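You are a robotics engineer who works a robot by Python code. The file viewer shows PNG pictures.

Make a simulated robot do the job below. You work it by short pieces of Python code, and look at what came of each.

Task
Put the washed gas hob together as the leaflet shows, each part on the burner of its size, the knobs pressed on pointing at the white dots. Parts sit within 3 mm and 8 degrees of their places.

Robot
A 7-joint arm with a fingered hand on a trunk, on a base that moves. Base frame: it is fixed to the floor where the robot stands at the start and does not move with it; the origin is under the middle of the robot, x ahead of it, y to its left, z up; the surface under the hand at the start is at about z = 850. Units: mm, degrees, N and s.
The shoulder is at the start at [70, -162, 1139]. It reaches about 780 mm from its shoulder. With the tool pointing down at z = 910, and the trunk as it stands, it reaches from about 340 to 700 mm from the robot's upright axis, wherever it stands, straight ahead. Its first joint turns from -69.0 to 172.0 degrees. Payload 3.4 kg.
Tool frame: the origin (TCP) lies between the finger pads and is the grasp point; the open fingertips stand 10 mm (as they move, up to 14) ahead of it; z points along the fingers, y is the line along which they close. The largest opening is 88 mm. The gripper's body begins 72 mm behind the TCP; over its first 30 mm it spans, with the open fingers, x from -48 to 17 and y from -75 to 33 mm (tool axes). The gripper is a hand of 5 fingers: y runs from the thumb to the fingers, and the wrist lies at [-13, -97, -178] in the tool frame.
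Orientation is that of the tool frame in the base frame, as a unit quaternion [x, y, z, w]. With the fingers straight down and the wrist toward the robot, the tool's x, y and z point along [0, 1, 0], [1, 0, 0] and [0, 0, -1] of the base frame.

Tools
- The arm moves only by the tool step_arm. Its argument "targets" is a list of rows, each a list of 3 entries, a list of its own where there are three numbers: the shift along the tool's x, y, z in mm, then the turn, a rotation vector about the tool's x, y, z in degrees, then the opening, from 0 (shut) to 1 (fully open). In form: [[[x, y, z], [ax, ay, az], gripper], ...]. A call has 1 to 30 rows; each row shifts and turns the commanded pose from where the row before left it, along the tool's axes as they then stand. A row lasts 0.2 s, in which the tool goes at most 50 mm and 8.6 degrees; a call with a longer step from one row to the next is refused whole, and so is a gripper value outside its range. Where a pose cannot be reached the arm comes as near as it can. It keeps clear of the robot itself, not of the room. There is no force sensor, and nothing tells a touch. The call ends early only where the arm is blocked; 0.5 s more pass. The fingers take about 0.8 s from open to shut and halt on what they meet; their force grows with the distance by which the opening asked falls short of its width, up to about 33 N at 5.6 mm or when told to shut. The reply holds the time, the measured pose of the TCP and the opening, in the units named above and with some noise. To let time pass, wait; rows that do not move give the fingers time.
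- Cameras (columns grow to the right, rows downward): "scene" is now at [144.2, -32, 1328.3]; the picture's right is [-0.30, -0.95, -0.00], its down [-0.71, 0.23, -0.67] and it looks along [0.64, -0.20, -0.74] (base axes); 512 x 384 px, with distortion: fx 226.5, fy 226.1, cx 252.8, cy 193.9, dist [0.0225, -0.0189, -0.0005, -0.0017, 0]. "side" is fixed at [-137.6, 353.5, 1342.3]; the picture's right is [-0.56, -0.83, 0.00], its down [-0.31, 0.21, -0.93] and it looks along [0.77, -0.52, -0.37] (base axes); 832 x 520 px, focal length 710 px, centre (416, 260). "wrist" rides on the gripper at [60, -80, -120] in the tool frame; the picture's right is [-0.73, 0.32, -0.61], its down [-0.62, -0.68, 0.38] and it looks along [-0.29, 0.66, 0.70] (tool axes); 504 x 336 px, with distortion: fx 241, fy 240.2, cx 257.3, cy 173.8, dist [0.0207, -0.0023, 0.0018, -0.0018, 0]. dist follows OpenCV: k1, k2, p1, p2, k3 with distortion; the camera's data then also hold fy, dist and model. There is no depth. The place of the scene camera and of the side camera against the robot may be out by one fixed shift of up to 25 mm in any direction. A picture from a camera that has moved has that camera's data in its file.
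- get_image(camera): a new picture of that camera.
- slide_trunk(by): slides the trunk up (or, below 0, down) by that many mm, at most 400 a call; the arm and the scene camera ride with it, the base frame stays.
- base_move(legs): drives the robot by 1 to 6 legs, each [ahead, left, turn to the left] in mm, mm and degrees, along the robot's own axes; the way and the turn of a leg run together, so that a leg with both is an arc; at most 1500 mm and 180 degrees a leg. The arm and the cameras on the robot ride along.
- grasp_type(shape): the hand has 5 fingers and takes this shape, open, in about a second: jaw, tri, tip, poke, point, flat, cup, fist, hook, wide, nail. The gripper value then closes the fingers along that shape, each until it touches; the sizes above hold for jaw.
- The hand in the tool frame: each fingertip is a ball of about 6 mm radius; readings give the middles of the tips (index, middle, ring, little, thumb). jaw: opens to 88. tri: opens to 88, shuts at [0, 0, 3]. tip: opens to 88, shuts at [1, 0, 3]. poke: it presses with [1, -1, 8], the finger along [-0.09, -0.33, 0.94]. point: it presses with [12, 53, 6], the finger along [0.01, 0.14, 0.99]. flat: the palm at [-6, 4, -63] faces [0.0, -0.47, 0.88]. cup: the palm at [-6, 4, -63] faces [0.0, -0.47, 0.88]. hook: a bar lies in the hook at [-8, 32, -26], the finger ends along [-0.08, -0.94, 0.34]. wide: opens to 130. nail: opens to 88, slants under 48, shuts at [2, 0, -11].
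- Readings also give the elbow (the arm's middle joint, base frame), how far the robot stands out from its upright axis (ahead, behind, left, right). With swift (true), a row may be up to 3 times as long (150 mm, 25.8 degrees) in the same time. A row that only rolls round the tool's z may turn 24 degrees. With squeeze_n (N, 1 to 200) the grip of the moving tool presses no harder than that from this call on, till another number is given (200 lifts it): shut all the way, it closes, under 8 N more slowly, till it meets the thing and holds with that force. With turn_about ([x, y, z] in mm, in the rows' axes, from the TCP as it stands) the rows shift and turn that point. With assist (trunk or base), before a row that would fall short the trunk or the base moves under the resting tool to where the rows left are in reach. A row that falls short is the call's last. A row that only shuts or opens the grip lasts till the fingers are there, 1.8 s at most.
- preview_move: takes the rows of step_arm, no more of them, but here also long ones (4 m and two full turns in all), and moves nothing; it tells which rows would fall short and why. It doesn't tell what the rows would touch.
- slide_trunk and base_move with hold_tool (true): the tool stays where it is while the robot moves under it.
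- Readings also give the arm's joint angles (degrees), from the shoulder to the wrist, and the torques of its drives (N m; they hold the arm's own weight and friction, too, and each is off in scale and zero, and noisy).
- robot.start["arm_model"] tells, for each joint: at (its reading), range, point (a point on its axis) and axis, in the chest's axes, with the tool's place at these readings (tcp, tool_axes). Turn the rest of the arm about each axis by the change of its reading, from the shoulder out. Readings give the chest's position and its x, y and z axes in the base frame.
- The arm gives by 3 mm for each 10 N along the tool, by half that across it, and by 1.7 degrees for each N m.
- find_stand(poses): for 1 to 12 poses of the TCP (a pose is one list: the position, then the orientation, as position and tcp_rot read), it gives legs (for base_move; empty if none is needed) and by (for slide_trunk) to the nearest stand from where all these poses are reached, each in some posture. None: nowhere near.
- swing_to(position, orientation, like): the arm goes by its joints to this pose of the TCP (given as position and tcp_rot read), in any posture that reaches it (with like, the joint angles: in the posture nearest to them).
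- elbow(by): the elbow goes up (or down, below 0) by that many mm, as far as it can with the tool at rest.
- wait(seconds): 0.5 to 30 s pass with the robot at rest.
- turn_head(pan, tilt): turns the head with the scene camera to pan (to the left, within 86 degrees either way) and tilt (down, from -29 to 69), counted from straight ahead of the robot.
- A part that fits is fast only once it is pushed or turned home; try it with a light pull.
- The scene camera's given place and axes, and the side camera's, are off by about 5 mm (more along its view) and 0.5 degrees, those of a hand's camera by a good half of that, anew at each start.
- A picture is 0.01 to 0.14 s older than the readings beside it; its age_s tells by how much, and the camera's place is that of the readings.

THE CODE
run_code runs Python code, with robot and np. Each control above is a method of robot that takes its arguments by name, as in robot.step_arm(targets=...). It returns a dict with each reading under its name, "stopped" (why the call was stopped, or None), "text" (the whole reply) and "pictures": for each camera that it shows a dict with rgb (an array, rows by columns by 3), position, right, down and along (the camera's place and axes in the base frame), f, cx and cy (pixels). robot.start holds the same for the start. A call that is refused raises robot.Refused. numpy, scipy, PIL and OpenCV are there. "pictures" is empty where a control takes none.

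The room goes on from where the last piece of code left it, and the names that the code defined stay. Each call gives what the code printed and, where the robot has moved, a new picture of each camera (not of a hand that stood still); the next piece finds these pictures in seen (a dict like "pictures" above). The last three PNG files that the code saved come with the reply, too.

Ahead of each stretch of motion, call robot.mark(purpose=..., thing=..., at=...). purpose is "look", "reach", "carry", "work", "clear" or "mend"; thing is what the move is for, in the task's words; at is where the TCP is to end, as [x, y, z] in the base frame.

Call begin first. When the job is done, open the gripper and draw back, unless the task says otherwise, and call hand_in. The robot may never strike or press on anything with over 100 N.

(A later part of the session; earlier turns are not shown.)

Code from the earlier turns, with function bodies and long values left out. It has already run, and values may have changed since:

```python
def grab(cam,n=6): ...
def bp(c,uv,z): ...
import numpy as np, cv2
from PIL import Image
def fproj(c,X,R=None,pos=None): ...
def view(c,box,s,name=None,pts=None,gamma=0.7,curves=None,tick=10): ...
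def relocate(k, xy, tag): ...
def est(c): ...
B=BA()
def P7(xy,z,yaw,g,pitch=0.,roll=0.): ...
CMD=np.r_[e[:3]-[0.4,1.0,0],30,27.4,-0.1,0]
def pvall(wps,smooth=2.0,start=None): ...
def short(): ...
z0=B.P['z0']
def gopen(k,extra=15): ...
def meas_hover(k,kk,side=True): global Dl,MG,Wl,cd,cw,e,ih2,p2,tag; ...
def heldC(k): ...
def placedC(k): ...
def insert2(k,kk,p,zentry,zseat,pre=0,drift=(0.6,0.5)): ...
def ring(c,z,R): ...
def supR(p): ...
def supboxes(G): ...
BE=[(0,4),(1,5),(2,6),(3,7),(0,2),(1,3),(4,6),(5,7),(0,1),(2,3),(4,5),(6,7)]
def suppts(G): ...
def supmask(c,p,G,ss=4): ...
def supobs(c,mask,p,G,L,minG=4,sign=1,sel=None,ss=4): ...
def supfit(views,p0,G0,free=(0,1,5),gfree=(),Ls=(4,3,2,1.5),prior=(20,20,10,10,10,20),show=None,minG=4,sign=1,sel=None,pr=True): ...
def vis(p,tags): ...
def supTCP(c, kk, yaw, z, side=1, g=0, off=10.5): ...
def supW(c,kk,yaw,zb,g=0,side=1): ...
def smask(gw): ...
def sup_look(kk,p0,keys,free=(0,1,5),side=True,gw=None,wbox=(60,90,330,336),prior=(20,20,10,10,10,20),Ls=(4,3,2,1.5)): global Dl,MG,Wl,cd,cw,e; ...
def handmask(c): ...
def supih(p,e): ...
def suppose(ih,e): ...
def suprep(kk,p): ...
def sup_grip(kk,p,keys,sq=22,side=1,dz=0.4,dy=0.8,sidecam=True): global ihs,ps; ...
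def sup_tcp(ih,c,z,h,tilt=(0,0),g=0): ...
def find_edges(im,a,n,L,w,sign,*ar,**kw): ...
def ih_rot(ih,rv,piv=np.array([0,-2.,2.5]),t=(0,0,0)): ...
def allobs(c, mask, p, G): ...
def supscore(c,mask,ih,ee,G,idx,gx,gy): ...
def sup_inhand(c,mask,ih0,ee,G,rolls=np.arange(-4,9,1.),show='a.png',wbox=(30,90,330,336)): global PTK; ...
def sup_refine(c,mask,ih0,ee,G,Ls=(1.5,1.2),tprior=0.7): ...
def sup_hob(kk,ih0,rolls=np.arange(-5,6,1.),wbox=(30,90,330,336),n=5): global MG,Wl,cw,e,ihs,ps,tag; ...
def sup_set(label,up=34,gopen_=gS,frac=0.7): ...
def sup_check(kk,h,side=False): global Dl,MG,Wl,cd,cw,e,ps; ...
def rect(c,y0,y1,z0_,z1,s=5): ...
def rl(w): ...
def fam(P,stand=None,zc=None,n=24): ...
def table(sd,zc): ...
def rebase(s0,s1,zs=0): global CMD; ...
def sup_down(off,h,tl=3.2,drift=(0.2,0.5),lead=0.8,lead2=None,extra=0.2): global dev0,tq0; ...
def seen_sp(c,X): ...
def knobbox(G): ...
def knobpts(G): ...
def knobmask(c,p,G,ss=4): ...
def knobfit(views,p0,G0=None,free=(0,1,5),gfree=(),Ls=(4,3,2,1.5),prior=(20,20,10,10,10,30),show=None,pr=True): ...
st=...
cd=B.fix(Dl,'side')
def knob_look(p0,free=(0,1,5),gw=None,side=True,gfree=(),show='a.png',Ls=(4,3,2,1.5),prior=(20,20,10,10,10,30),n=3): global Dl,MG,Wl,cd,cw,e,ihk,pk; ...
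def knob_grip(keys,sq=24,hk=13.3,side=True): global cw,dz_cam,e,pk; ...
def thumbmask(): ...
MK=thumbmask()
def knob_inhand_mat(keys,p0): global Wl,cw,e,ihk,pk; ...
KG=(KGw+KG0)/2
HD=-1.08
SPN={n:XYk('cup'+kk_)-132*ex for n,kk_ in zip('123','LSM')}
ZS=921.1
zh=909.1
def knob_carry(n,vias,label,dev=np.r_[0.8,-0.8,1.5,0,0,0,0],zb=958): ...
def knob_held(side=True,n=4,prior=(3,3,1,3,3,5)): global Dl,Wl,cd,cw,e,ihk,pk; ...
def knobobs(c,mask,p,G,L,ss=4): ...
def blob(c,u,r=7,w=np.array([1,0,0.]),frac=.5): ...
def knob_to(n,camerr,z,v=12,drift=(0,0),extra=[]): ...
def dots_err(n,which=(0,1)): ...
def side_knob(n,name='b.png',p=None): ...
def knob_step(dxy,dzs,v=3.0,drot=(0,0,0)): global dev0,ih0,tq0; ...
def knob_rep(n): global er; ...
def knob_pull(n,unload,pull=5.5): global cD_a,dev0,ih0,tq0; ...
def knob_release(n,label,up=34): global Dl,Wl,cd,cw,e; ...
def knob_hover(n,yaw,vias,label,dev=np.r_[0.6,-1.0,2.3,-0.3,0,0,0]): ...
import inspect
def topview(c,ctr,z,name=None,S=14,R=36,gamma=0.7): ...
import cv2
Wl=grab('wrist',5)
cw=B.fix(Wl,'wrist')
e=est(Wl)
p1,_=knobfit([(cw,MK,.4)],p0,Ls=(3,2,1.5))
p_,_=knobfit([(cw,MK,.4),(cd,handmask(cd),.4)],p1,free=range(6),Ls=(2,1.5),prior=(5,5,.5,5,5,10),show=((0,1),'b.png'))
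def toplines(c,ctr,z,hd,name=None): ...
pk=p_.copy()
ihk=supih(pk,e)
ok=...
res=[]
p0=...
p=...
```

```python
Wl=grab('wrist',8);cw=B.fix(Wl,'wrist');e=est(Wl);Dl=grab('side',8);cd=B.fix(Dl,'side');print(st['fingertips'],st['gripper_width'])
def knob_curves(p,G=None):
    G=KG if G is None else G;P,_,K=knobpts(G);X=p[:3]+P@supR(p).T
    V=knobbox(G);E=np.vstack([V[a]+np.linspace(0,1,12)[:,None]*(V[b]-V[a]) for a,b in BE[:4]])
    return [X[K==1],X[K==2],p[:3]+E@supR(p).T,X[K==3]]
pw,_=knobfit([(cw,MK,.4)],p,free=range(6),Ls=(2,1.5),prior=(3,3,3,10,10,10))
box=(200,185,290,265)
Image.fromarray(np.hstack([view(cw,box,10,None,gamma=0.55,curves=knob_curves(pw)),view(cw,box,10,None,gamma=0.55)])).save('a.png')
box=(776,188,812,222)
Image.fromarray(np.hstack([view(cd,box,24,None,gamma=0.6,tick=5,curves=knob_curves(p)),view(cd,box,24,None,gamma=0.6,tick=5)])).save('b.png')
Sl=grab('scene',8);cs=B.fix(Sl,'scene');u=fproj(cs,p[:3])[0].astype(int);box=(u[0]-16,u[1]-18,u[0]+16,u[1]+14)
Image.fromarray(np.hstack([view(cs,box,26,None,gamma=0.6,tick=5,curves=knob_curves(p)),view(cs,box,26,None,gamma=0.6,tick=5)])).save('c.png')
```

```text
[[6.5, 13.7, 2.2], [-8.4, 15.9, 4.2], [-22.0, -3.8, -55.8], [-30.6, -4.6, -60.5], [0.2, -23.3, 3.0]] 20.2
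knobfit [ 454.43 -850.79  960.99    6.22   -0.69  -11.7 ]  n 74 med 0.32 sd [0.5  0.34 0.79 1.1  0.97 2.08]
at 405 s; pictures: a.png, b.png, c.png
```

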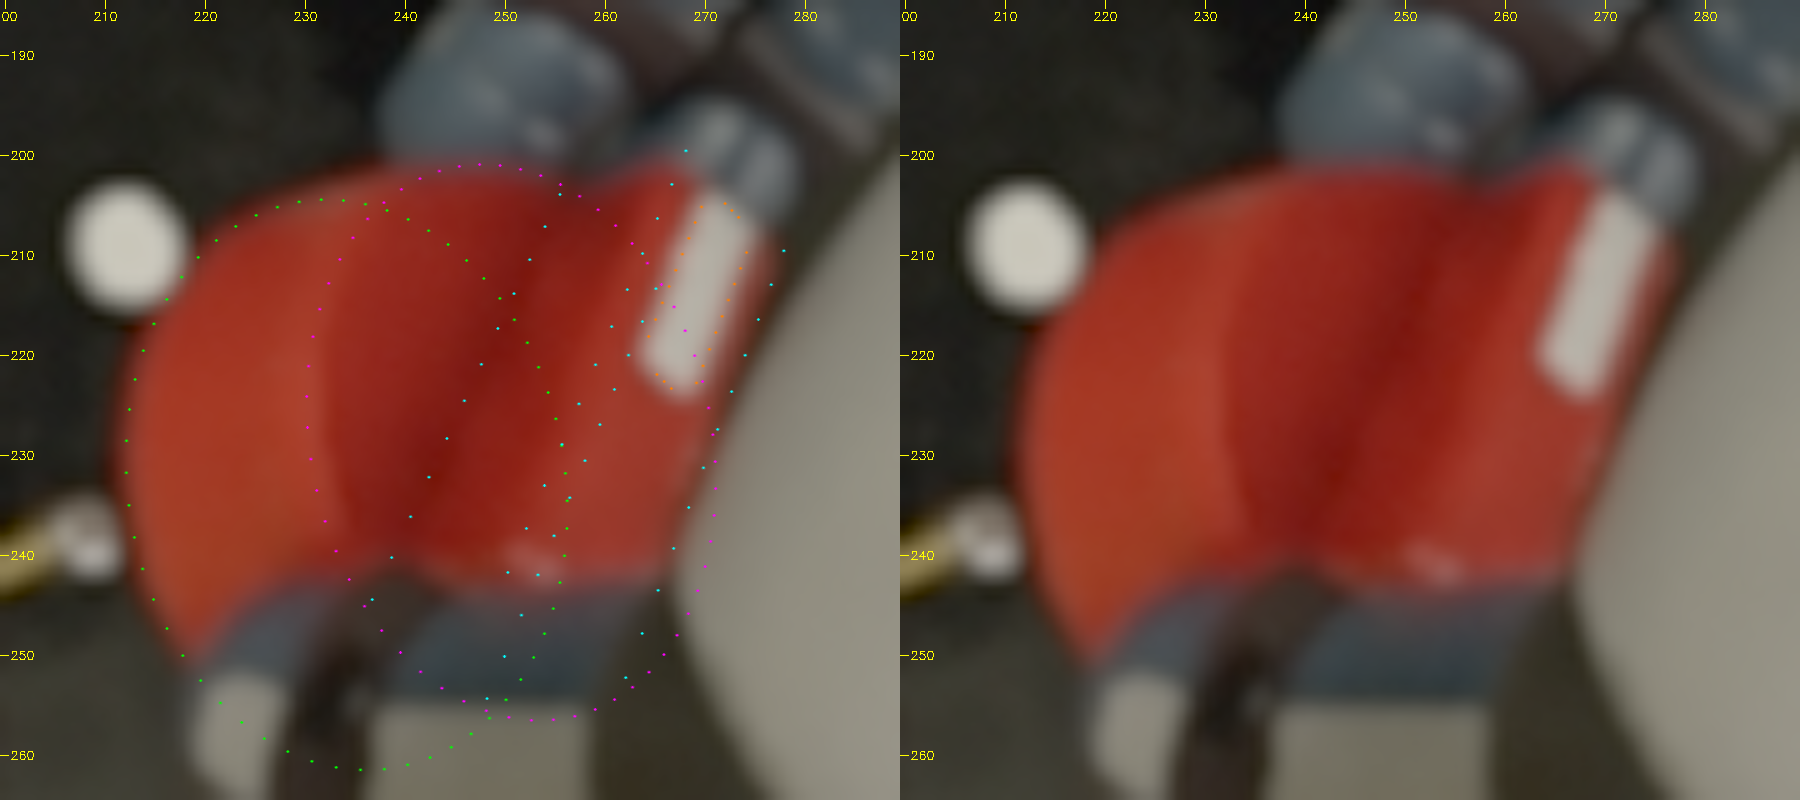

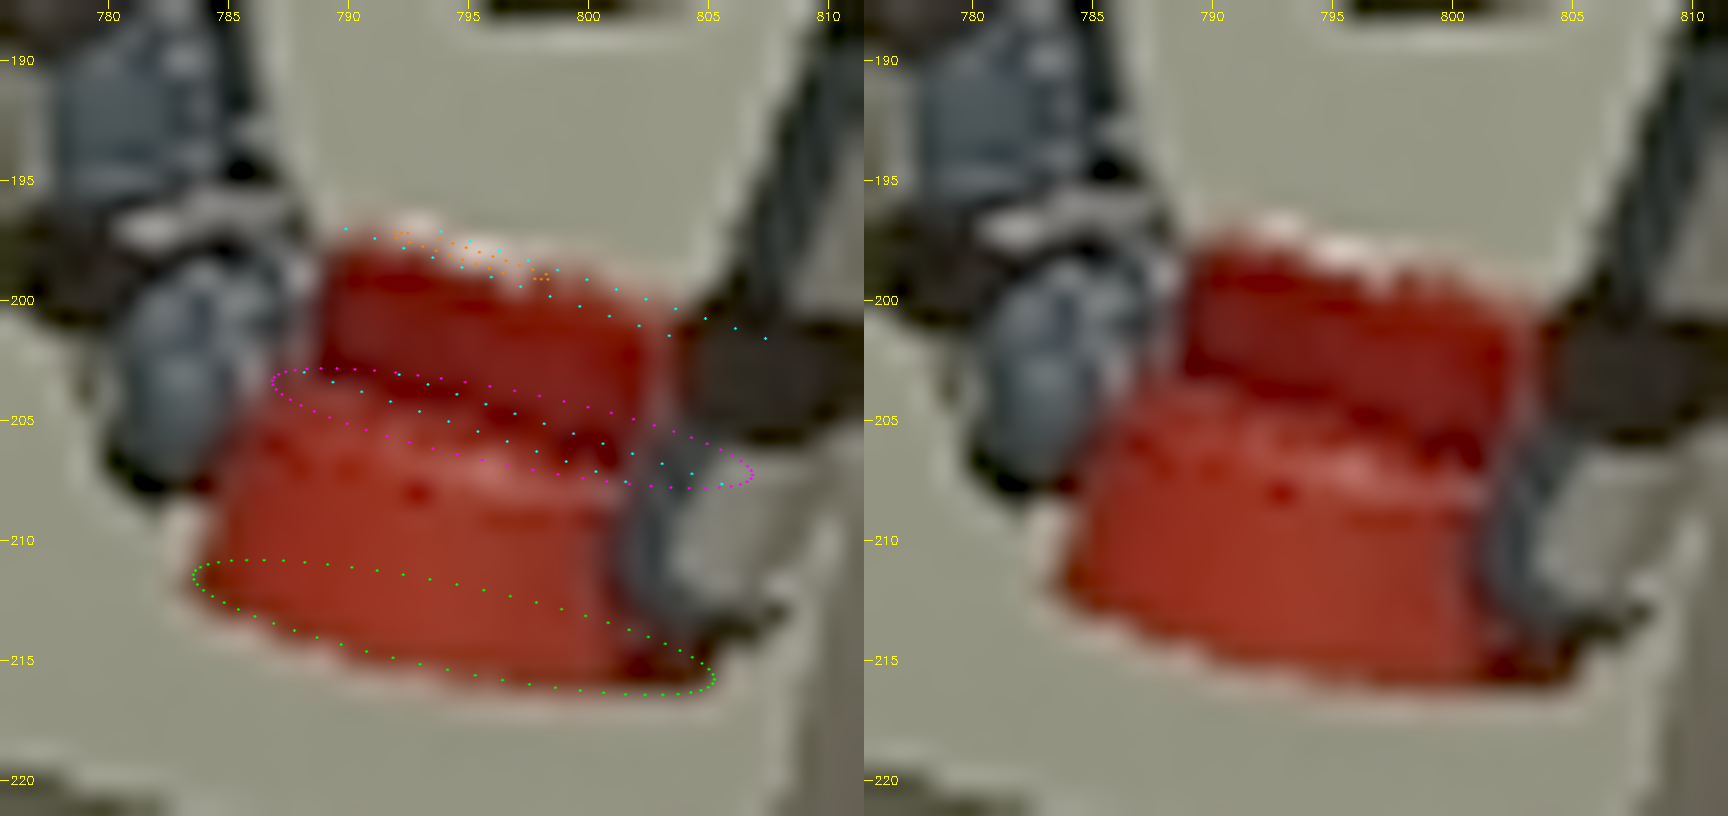

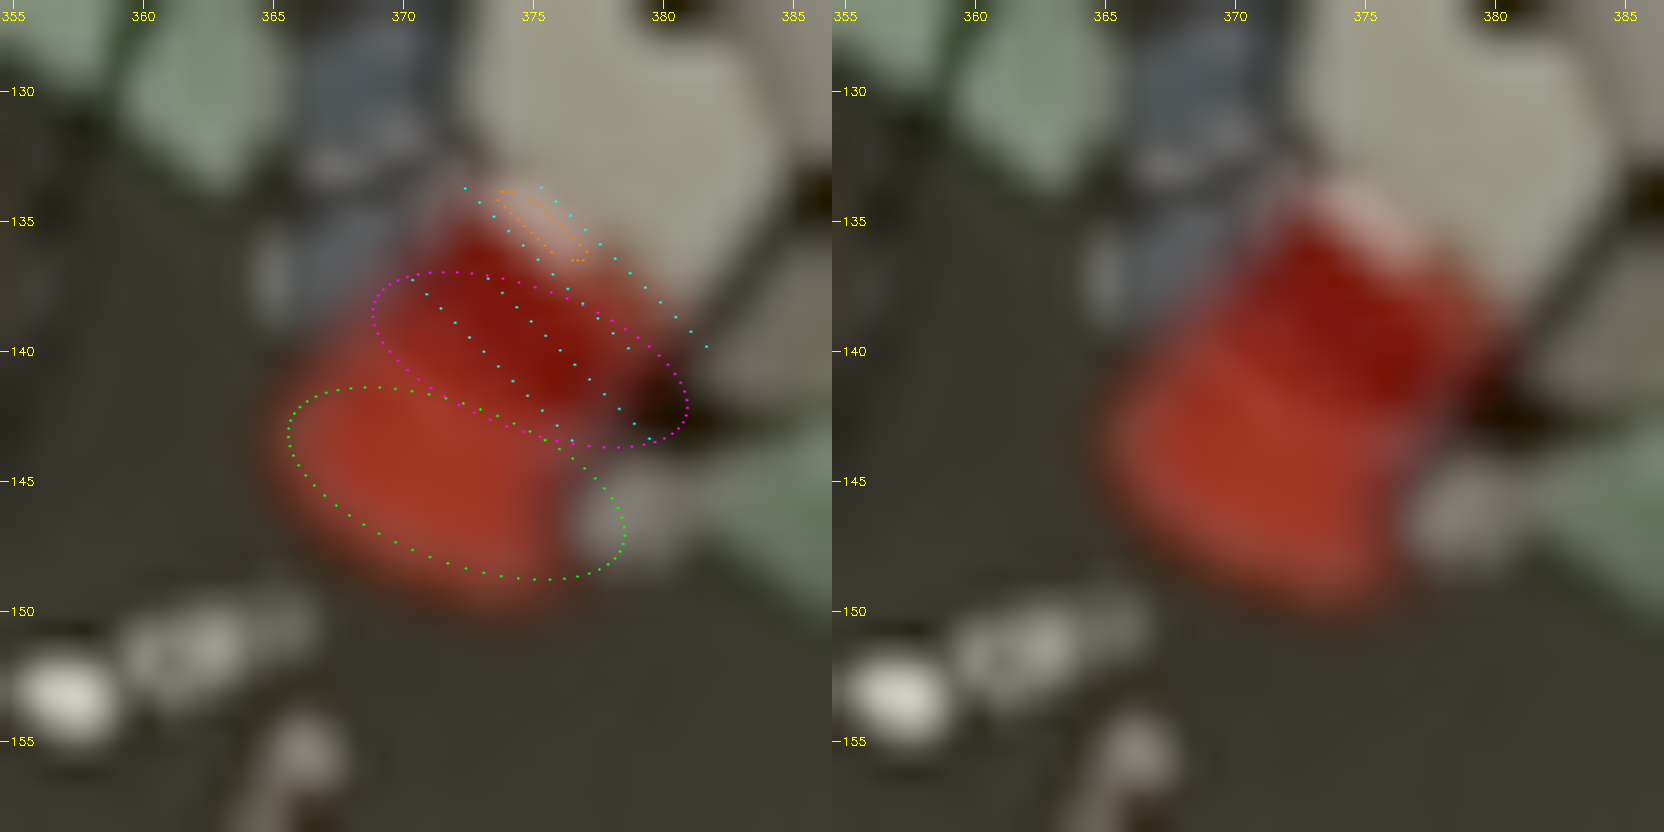

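```python
er=dots_err('3');ce=np.mean(er,0)
uw=blob(cw,(212,209),r=8,w=np.array([0,0,1.]));print('white dot rel',bp(cw,uw,zh)[0,:2]-ce-SPN['3'])
print('spindle top px',fproj(cw,np.r_[SPN['3']+ce,ZS]),'base',fproj(cw,np.r_[SPN['3']+ce,zh]))
def shifted(c,ce,dz=0):
    c=dict(c);c['position']=np.array(c['position'])-np.r_[ce,dz];return c
cw2=shifted(cw,ce);e2=e-np.r_[ce,0,0,0,0]
pj,_=knobfit([(cw2,MK,.4),(cd,handmask(cd),.5)],p,free=range(6),Ls=(2,1.5),prior=(3,3,3,10,10,10))
pj2,_=knobfit([(cw2,MK,.4),(cd,handmask(cd),.5)],p,free=range(6),gfree=(0,1),Ls=(2,1.5),prior=(3,3,3,10,10,10))
print(supih(pj,e2)[0],supih(pj2,e2)[0])
box=(150,195,230,275)
view(cw2,box,12,'a.png',gamma=0.55,curves=[ring(SPN['3'],ZS,3)[::4],ring(SPN['3'],zh,3)[::4]])
pp=pj.copy();pp[5]=-12;ihT=supih(pp,e2)
for z_ in(ZS+3.5,zh-12):
    T=sup_tcp(ihT,SPN['3'],z_,HD);print(T,fam(T)[0])
r=pvall([(sup_tcp(ihT,SPN['3'],ZS+3.5,HD),12),(sup_tcp(ihT,SPN['3'],zh-12,HD),12)])
```

```text
camera error by dots [[-1.3, 0.64], [-0.86, 0.49]]
white dot rel [29.02 -1.01]
spindle top px [[206.94 238.02]] base [[199.76 241.1 ]]
knobfit [ 458.56 -853.53  956.56    7.18   -1.43  -14.53]  n 119 med 0.81 sd [0.46 0.41 0.45 1.36 1.14 2.26]
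knobfit [ 457.83 -856.1   957.1     1.79   -0.86   -9.82] [19.59 16.72 15.29 14.47  4.63 26.1   1.11 13.76  2.1 ] n 118 med 0.63 sd [0.36 0.64 0.51 1.61 0.97 1.91 0.43 0.36]
[-0.22 -3.42 14.11] [-2.89 -3.69 13.57]
[ 463.07 -848.69  938.56    1.02   -0.18   -7.22    0.  ] 34
[ 463.07 -848.69  911.06    1.02   -0.18   -7.22    0.  ] 35
7 rows; k 1 | every row is in reach
fingertips at the last pose, as now bent (base frame): [[473.0, -843.0, 908.0], [475.0, -858.0, 909.0], [455.0, -864.0, 969.0], [456.0, -873.0, 975.0], [436.0, -849.0, 909.0]]
at 405 s; pictures: scene, wrist, side, a.png
```

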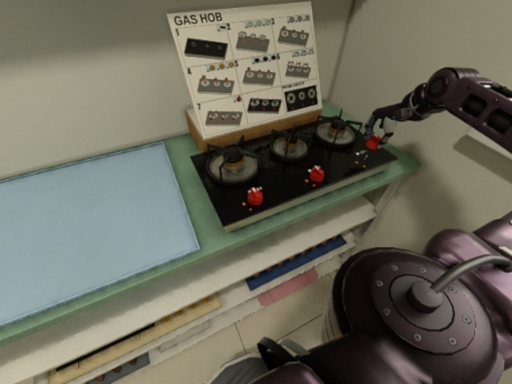

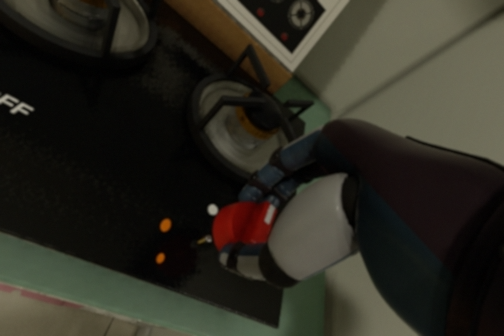

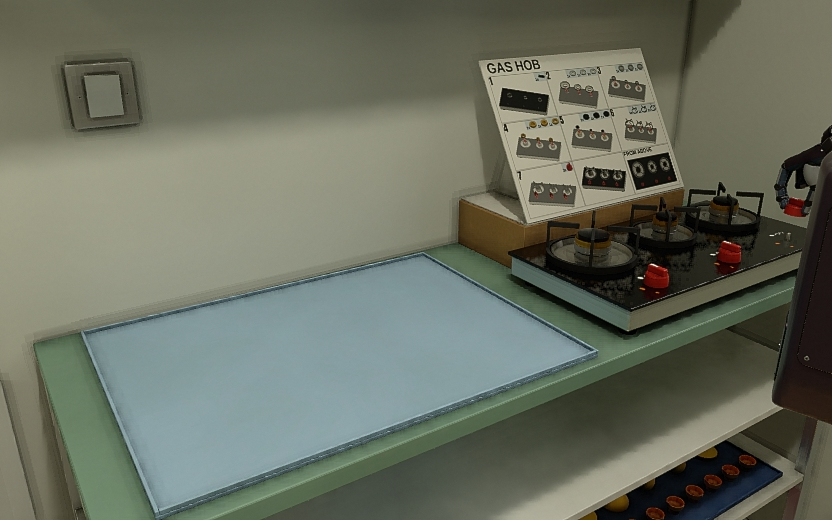

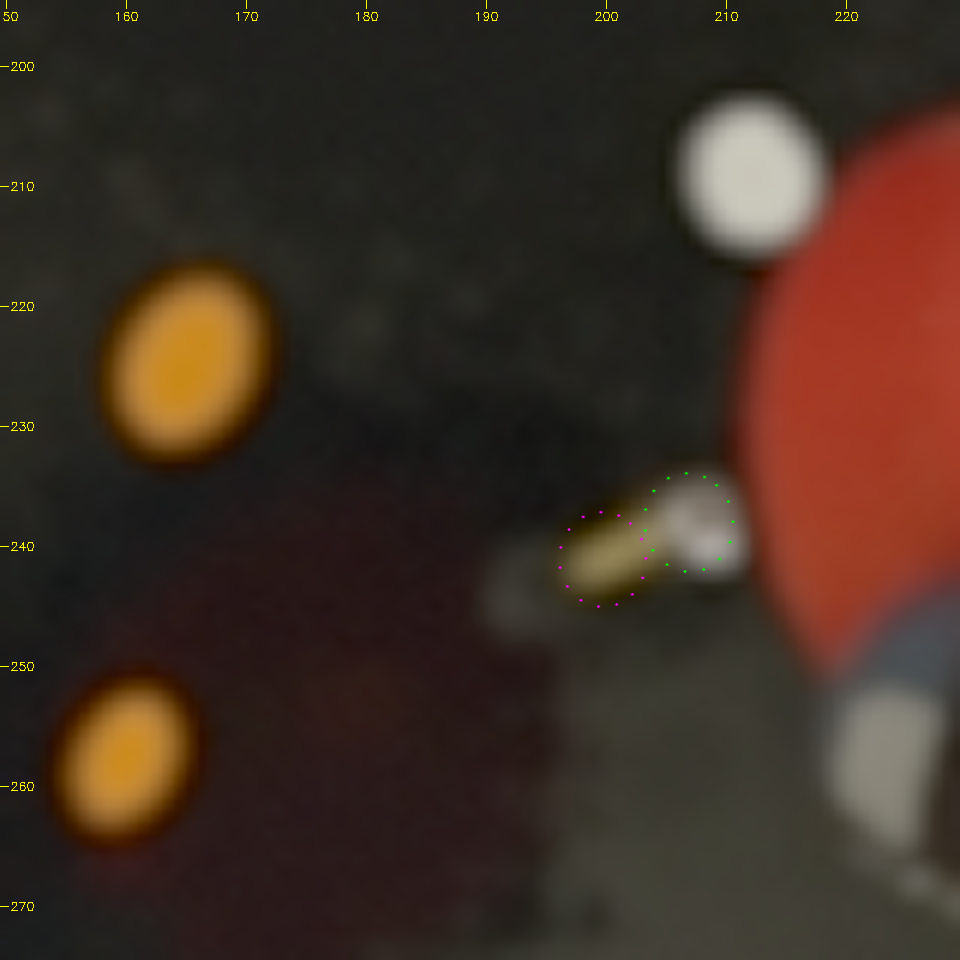

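```python
pp=pj.copy();pp[3]=6.2;pp[4]=-1.0;pp[5]=-11.8;pp[1]-=0.3;pp[2]+=0.3
ihk=supih(pp,e2);ihk_3b=ihk;print(ihk[0])
robot.mark(purpose='carry',thing='third red knob',at=[float(v) for v in sup_tcp(ihk,SPN['3'],zh+1,HD)[:3]])
knob_to('3',ce,ZS+4,v=10)
print(short());knob_held(prior=(3,3,1,5,5,8));er=dots_err('3');print('knob-spindle',pk[:2]-SPN['3']-np.mean(er,0),pk[2]-ZS)
pm=suppose(ihk_3b,e);print('by former ih',pm,pm[:2]-SPN['3']-np.mean(er,0))
side_knob('3',p=pk-np.r_[np.mean(er,0),0,0,0,0])
```

```text
[-0.52 -3.37 13.81]
move [  1.     5.23 -31.9   10.72   0.08  -6.28   0.  ]
rows 5 t 406.2 cmd [ 467.23 -845.36  937.98    1.21    0.6    -6.11    0.  ] meas-cmd [-4.93 -0.74  0.82 -0.43  0.01  0.26] w 20.7 q [83.6, 114.1, -90.9, 85.0, 99.3, -46.0, -19.7] el [118.8, -749.0, 1143.2] tq [0.03, 1.31, 5.18, -0.13, 0.11, 0.51, 0.07]
  tips [[6.5, 13.7, 2.2], [-8.4, 17.1, 4.2], [-0.4, -22.9, 2.7]]
[]
knobfit [ 458.64 -849.    924.79    4.04    2.48   -1.17]  n 73 med 0.78 sd [0.47 0.42 1.46 1.4  2.78]
dev [-4.6  -2.14  0.52 -0.38 -0.07  0.24] in tool [-0.03 -4.14 13.75] rel pitch/roll [ 3.  -9.9] rel yaw -2.0
knobfit [ 457.61 -848.65  923.97    4.04    2.48   -4.81]  n 66 med 0.81 sd [ 1.35  2.04  0.82 22.16]
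camera error by dots [[-0.59, 0.88], [-0.09, 0.74]]
knob-spindle [-0.66  0.93] 3.689271180696551
by former ih [ 459.42 -849.48  924.79    0.31   -0.45   -1.01] [0.12 0.45]
at 406 s; pictures: scene, wrist, side, a.png, d.png, b.png
```

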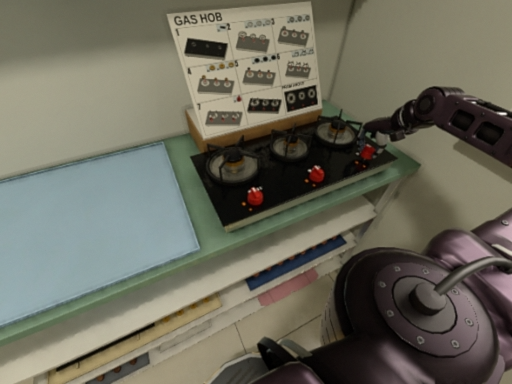

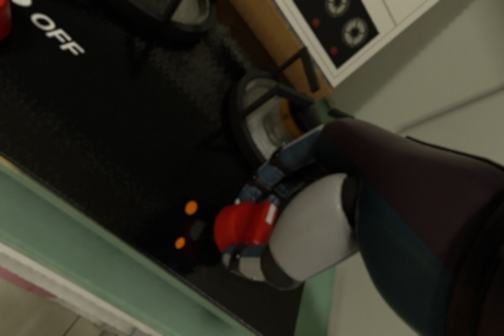

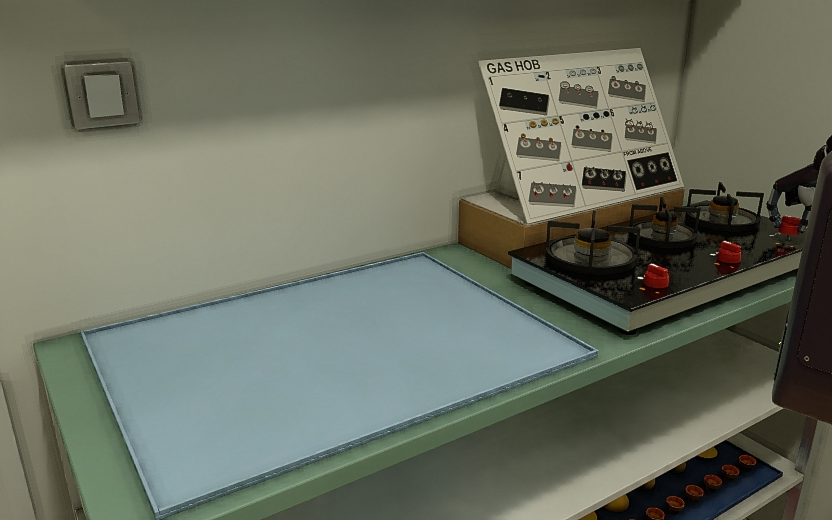

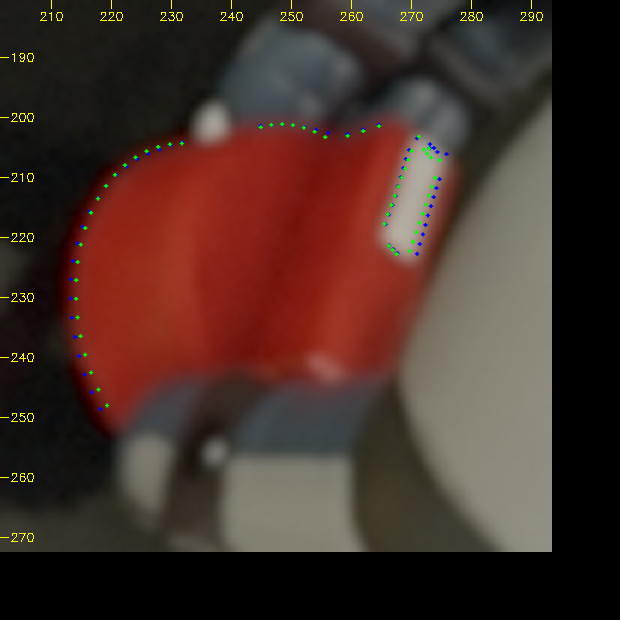

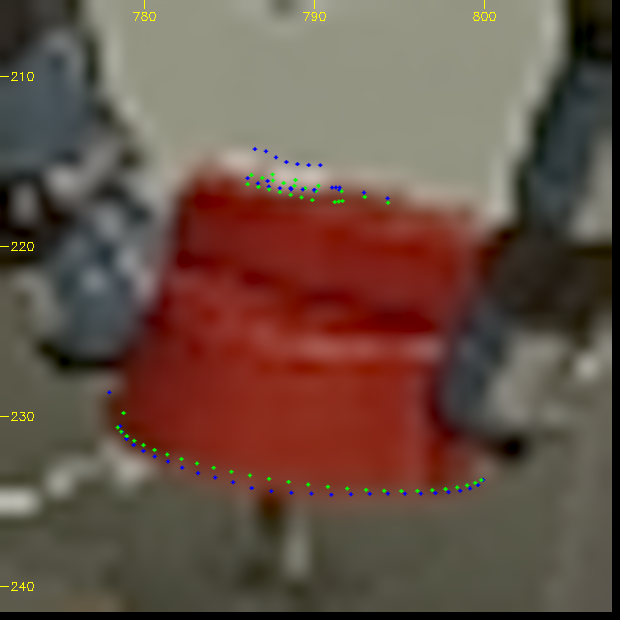

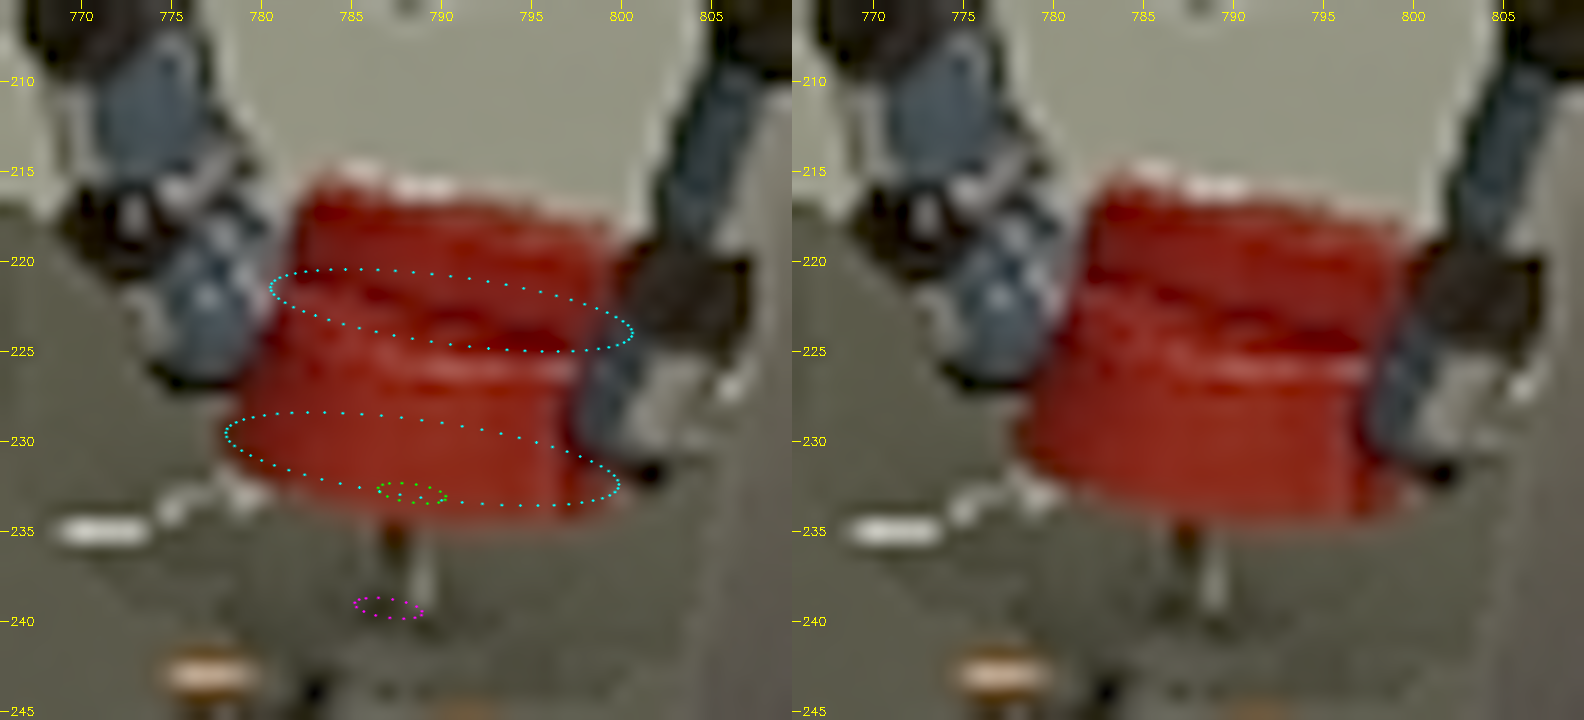

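```python
knob_step((0.3,-0.5),(-1.2,-9),drot=(0,0,-0.8));print(short());knob_rep('3')
```

```text
rows 5 t 407.7 cmd [ 467.53 -845.86  928.98    1.21    0.6    -6.91    0.  ] meas-cmd [-2.73  0.86  2.32 -0.42 -0.16  0.09] w 20.7 q [83.2, 113.9, -92.2, 85.4, 98.3, -44.0, -19.1] el [121.6, -749.0, 1147.5] tq [0.85, 0.55, 4.57, -0.68, 0.11, 0.64, 0.0]
  tips [[6.5, 13.7, 2.2], [-8.4, 17.1, 4.2], [-0.4, -22.9, 2.7]]
[]
knobfit [ 459.6  -848.29  917.81    4.24    2.8    -1.49]  n 73 med 0.8 sd [0.46 0.4  1.56 1.34 2.56]
dev [-3.8  -1.    2.52 -0.35 -0.06  0.11] in tool [ 0.26 -4.27 13.72] rel pitch/roll [  3.3 -11.1] rel yaw -2.3
knobfit [ 458.15 -847.91  917.3     4.24    2.8    -7.56]  n 68 med 1.14 sd [ 1.55  2.1   0.91 21.31]
camera error by dots [[-0.47, 1.81], [0.02, 1.65]]
knob-spindle [0.18 0.72] above hob 8.7
dev change [ 0.79  1.14  2.    0.03  0.01 -0.13] tq [ 0.82 -0.76 -0.61 -0.55  0.    0.13 -0.07] in-hand change [ 0.29 -0.14 -0.04]
at 408 s; pictures: scene, wrist, side, d.png, b.png, c.png
```

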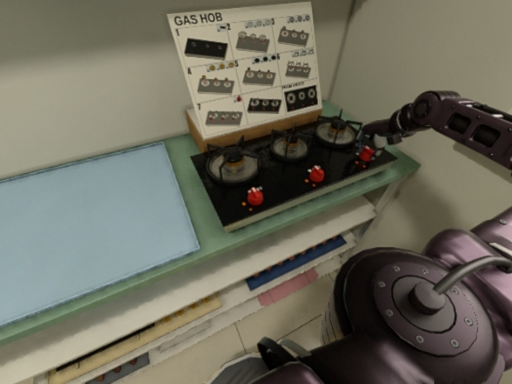

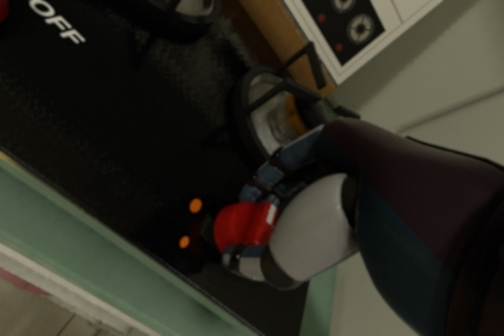

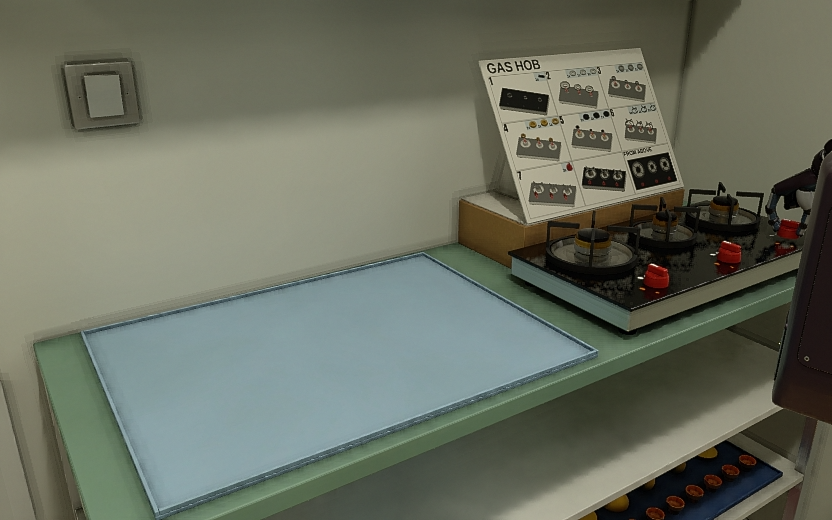

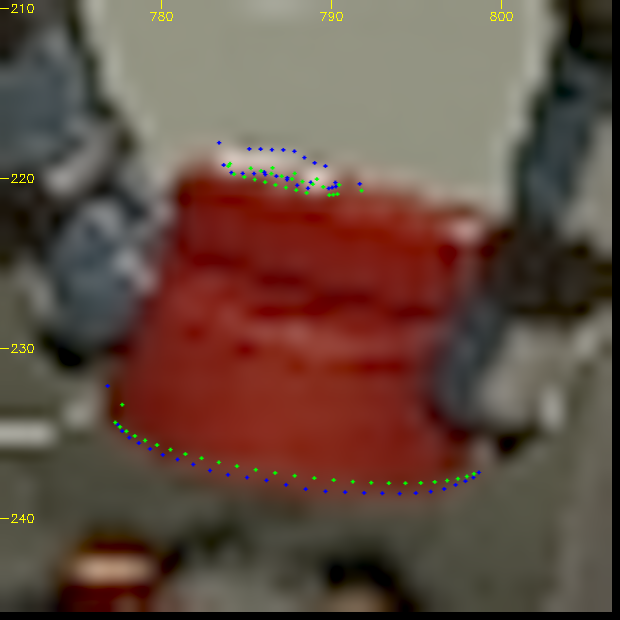

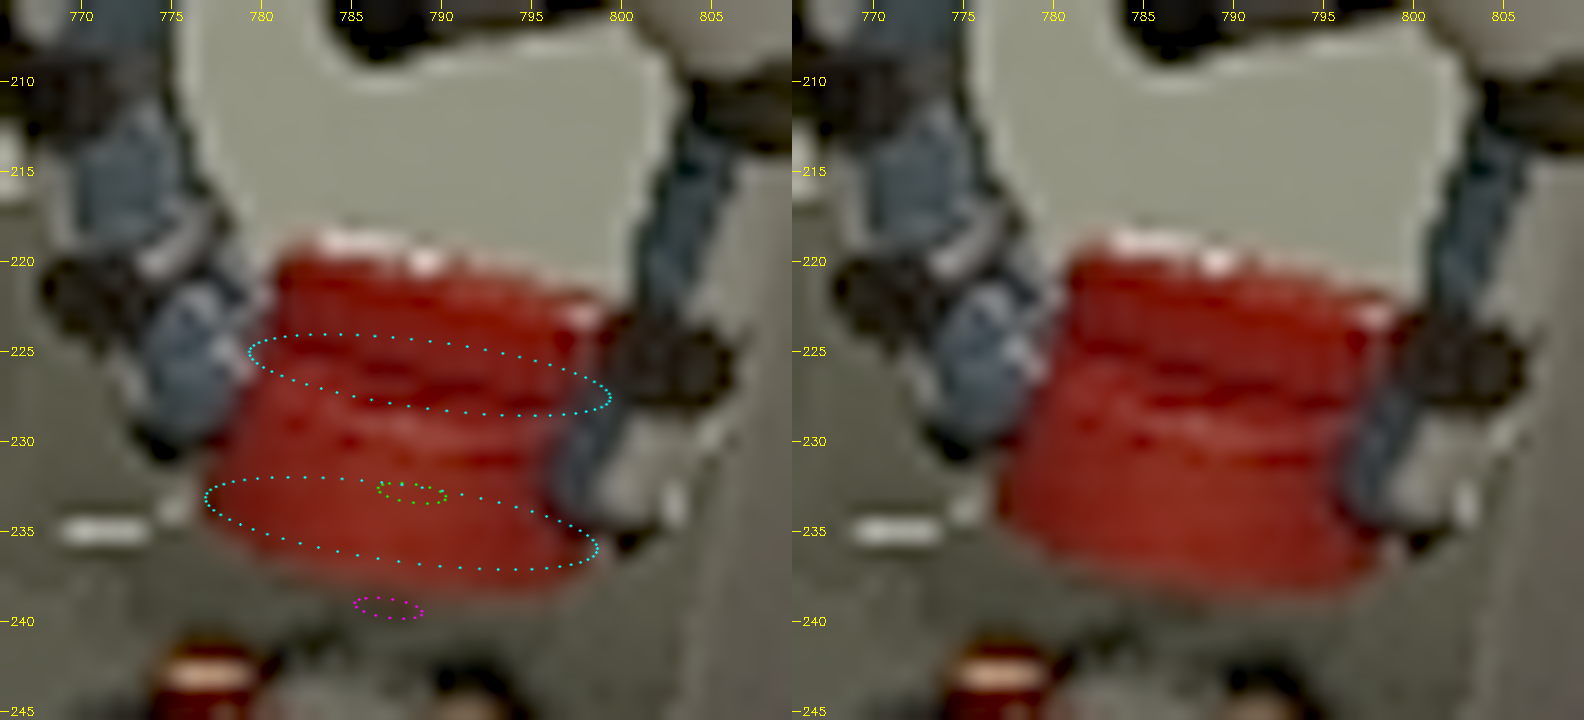

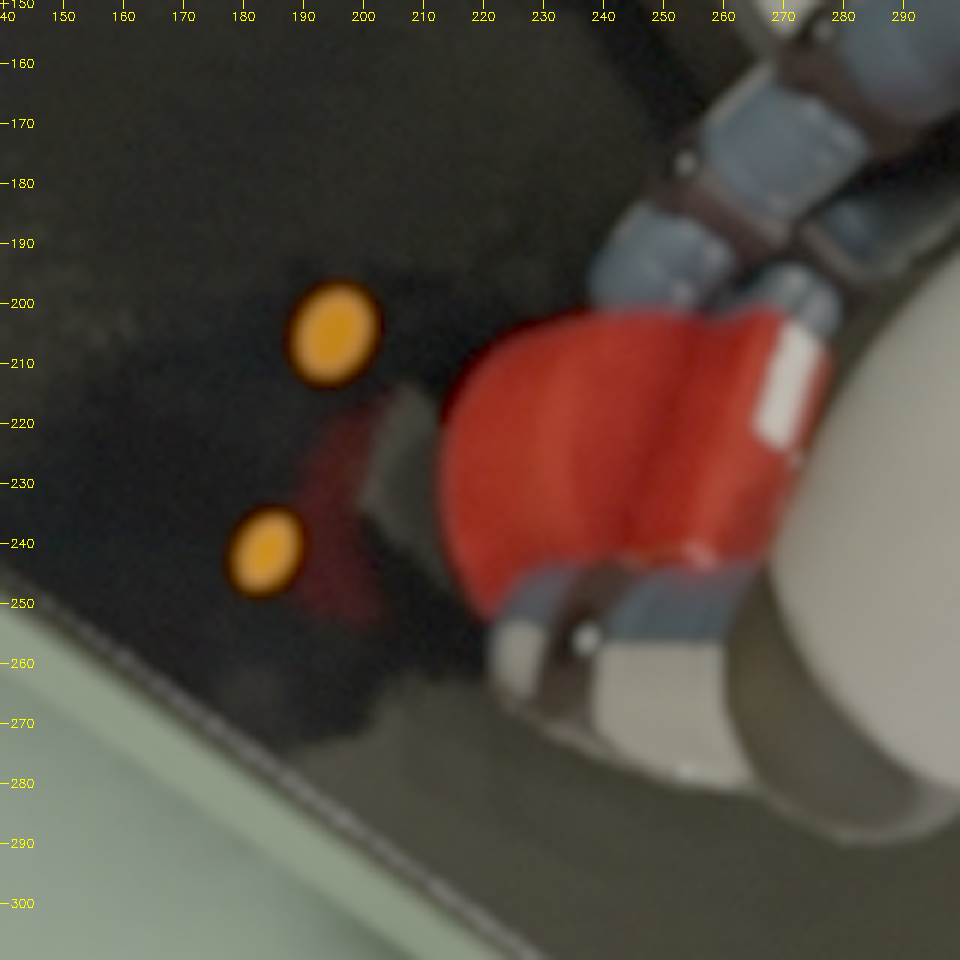

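```python
ce=np.mean(er,0);cw2=shifted(cw,ce)
pf,_=knobfit([(cw2,MK,.4)],pk-np.r_[ce,0,0,0,0],free=range(6),Ls=(2,1.5),prior=(4,4,4,10,10,10))
_=toplines(cw2,SPN['3'],pk[2]+26.1,HD,'a.png')
knobfit([(cd,handmask(cd),.4)],np.r_[SPN['3'],917,0,0,HD],free=(2,),Ls=(2,1.5),prior=(1,1,3,1,1,5))
```

```text
knobfit [ 457.23 -848.57  922.18    0.92    0.76    0.76]  n 71 med 0.34 sd [0.59 0.36 0.86 1.11 1.08 2.3 ]
knobfit [ 459.64 -850.74  917.09    0.      0.     -1.08]  n 76 med 0.68 sd [0.29]
at 408 s; pictures: a.png
```

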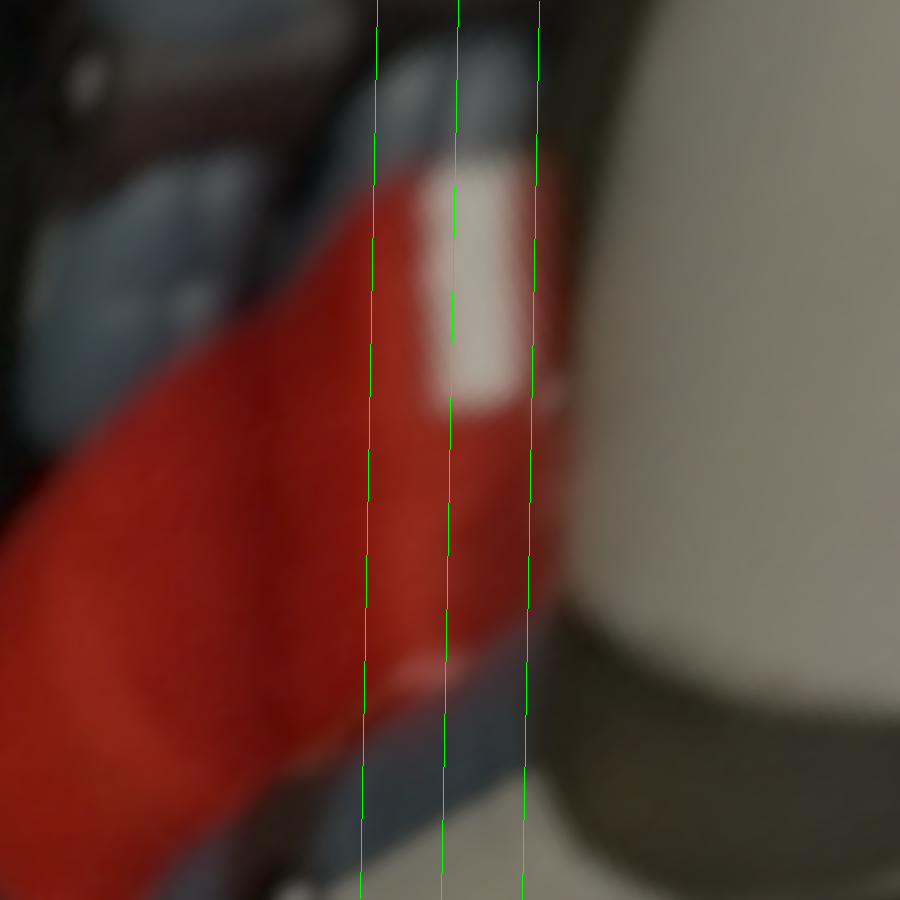

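```python
robot.mark(purpose='work',thing='third red knob',at=[float(CMD[0]-3.8),float(CMD[1]-1),zh+14.5])
knob_step((0,-0.2),(-3,-20),v=3.5,drot=(-3,0,0));print(short());knob_rep('3')
for n_ in '123':
    knobfit([(cd,handmask(cd),.4)],np.r_[SPN[n_],zh+1,0,0,HD],free=(2,),Ls=(2,1.5),prior=(1,1,3,1,1,5))
_=toplines(shifted(cw,np.mean(er,0)),SPN['3'],zh+1+26.1,HD,'d.png')
```

```text
rows 7 t 409.3 cmd [ 467.53 -846.06  908.98   -1.79    0.6    -6.91    0.  ] meas-cmd [-3.73  0.16 12.12 -0.63  0.52  0.28] w 20.3 q [81.9, 113.3, -94.3, 85.7, 96.1, -40.2, -13.9] el [122.4, -748.0, 1145.7] tq [-3.31, -1.32, -2.56, 0.08, -0.05, -1.53, -0.09]
  tips [[7.6, 12.1, 2.2], [-6.3, 15.6, 3.7], [-2.5, -22.3, 2.1]]
[]
knobfit [ 460.35 -849.22  907.66    6.59    2.64   -5.04]  n 59 med 0.84 sd [0.55 0.61 2.35 1.71 2.86]
dev [-4.06 -0.74 12.4  -0.63  0.38  0.22] in tool [-0.93 -3.25 13.87] rel pitch/roll [  4.  -13.1] rel yaw -2.6
knobfit [ 458.34 -849.36  908.56    6.59    2.64  -16.46]  n 60 med 0.82 sd [ 2.09  1.98  1.05 35.48]
camera error by dots [[-0.99, 1.35], [-0.57, 1.28]]
knob-spindle [1.49 0.2 ] above hob -1.4
dev change [-0.26  0.26  9.88 -0.28  0.44  0.11] tq [-4.16 -1.87 -7.13  0.76 -0.16 -2.17 -0.09] in-hand change [-1.19  1.03  0.16]
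knobfit [ 465.92 -500.48  910.13    0.      0.     -1.08]  n 104 med 1.15 sd [0.28]
knobfit [ 462.8  -680.54  909.89    0.      0.     -1.08]  n 105 med 0.78 sd [0.24]
knobfit [ 459.64 -850.74  909.73    0.      0.     -1.08]  n 60 med 0.51 sd [0.29]
at 409 s; pictures: scene, wrist, side, b.png, c.png, d.png
```

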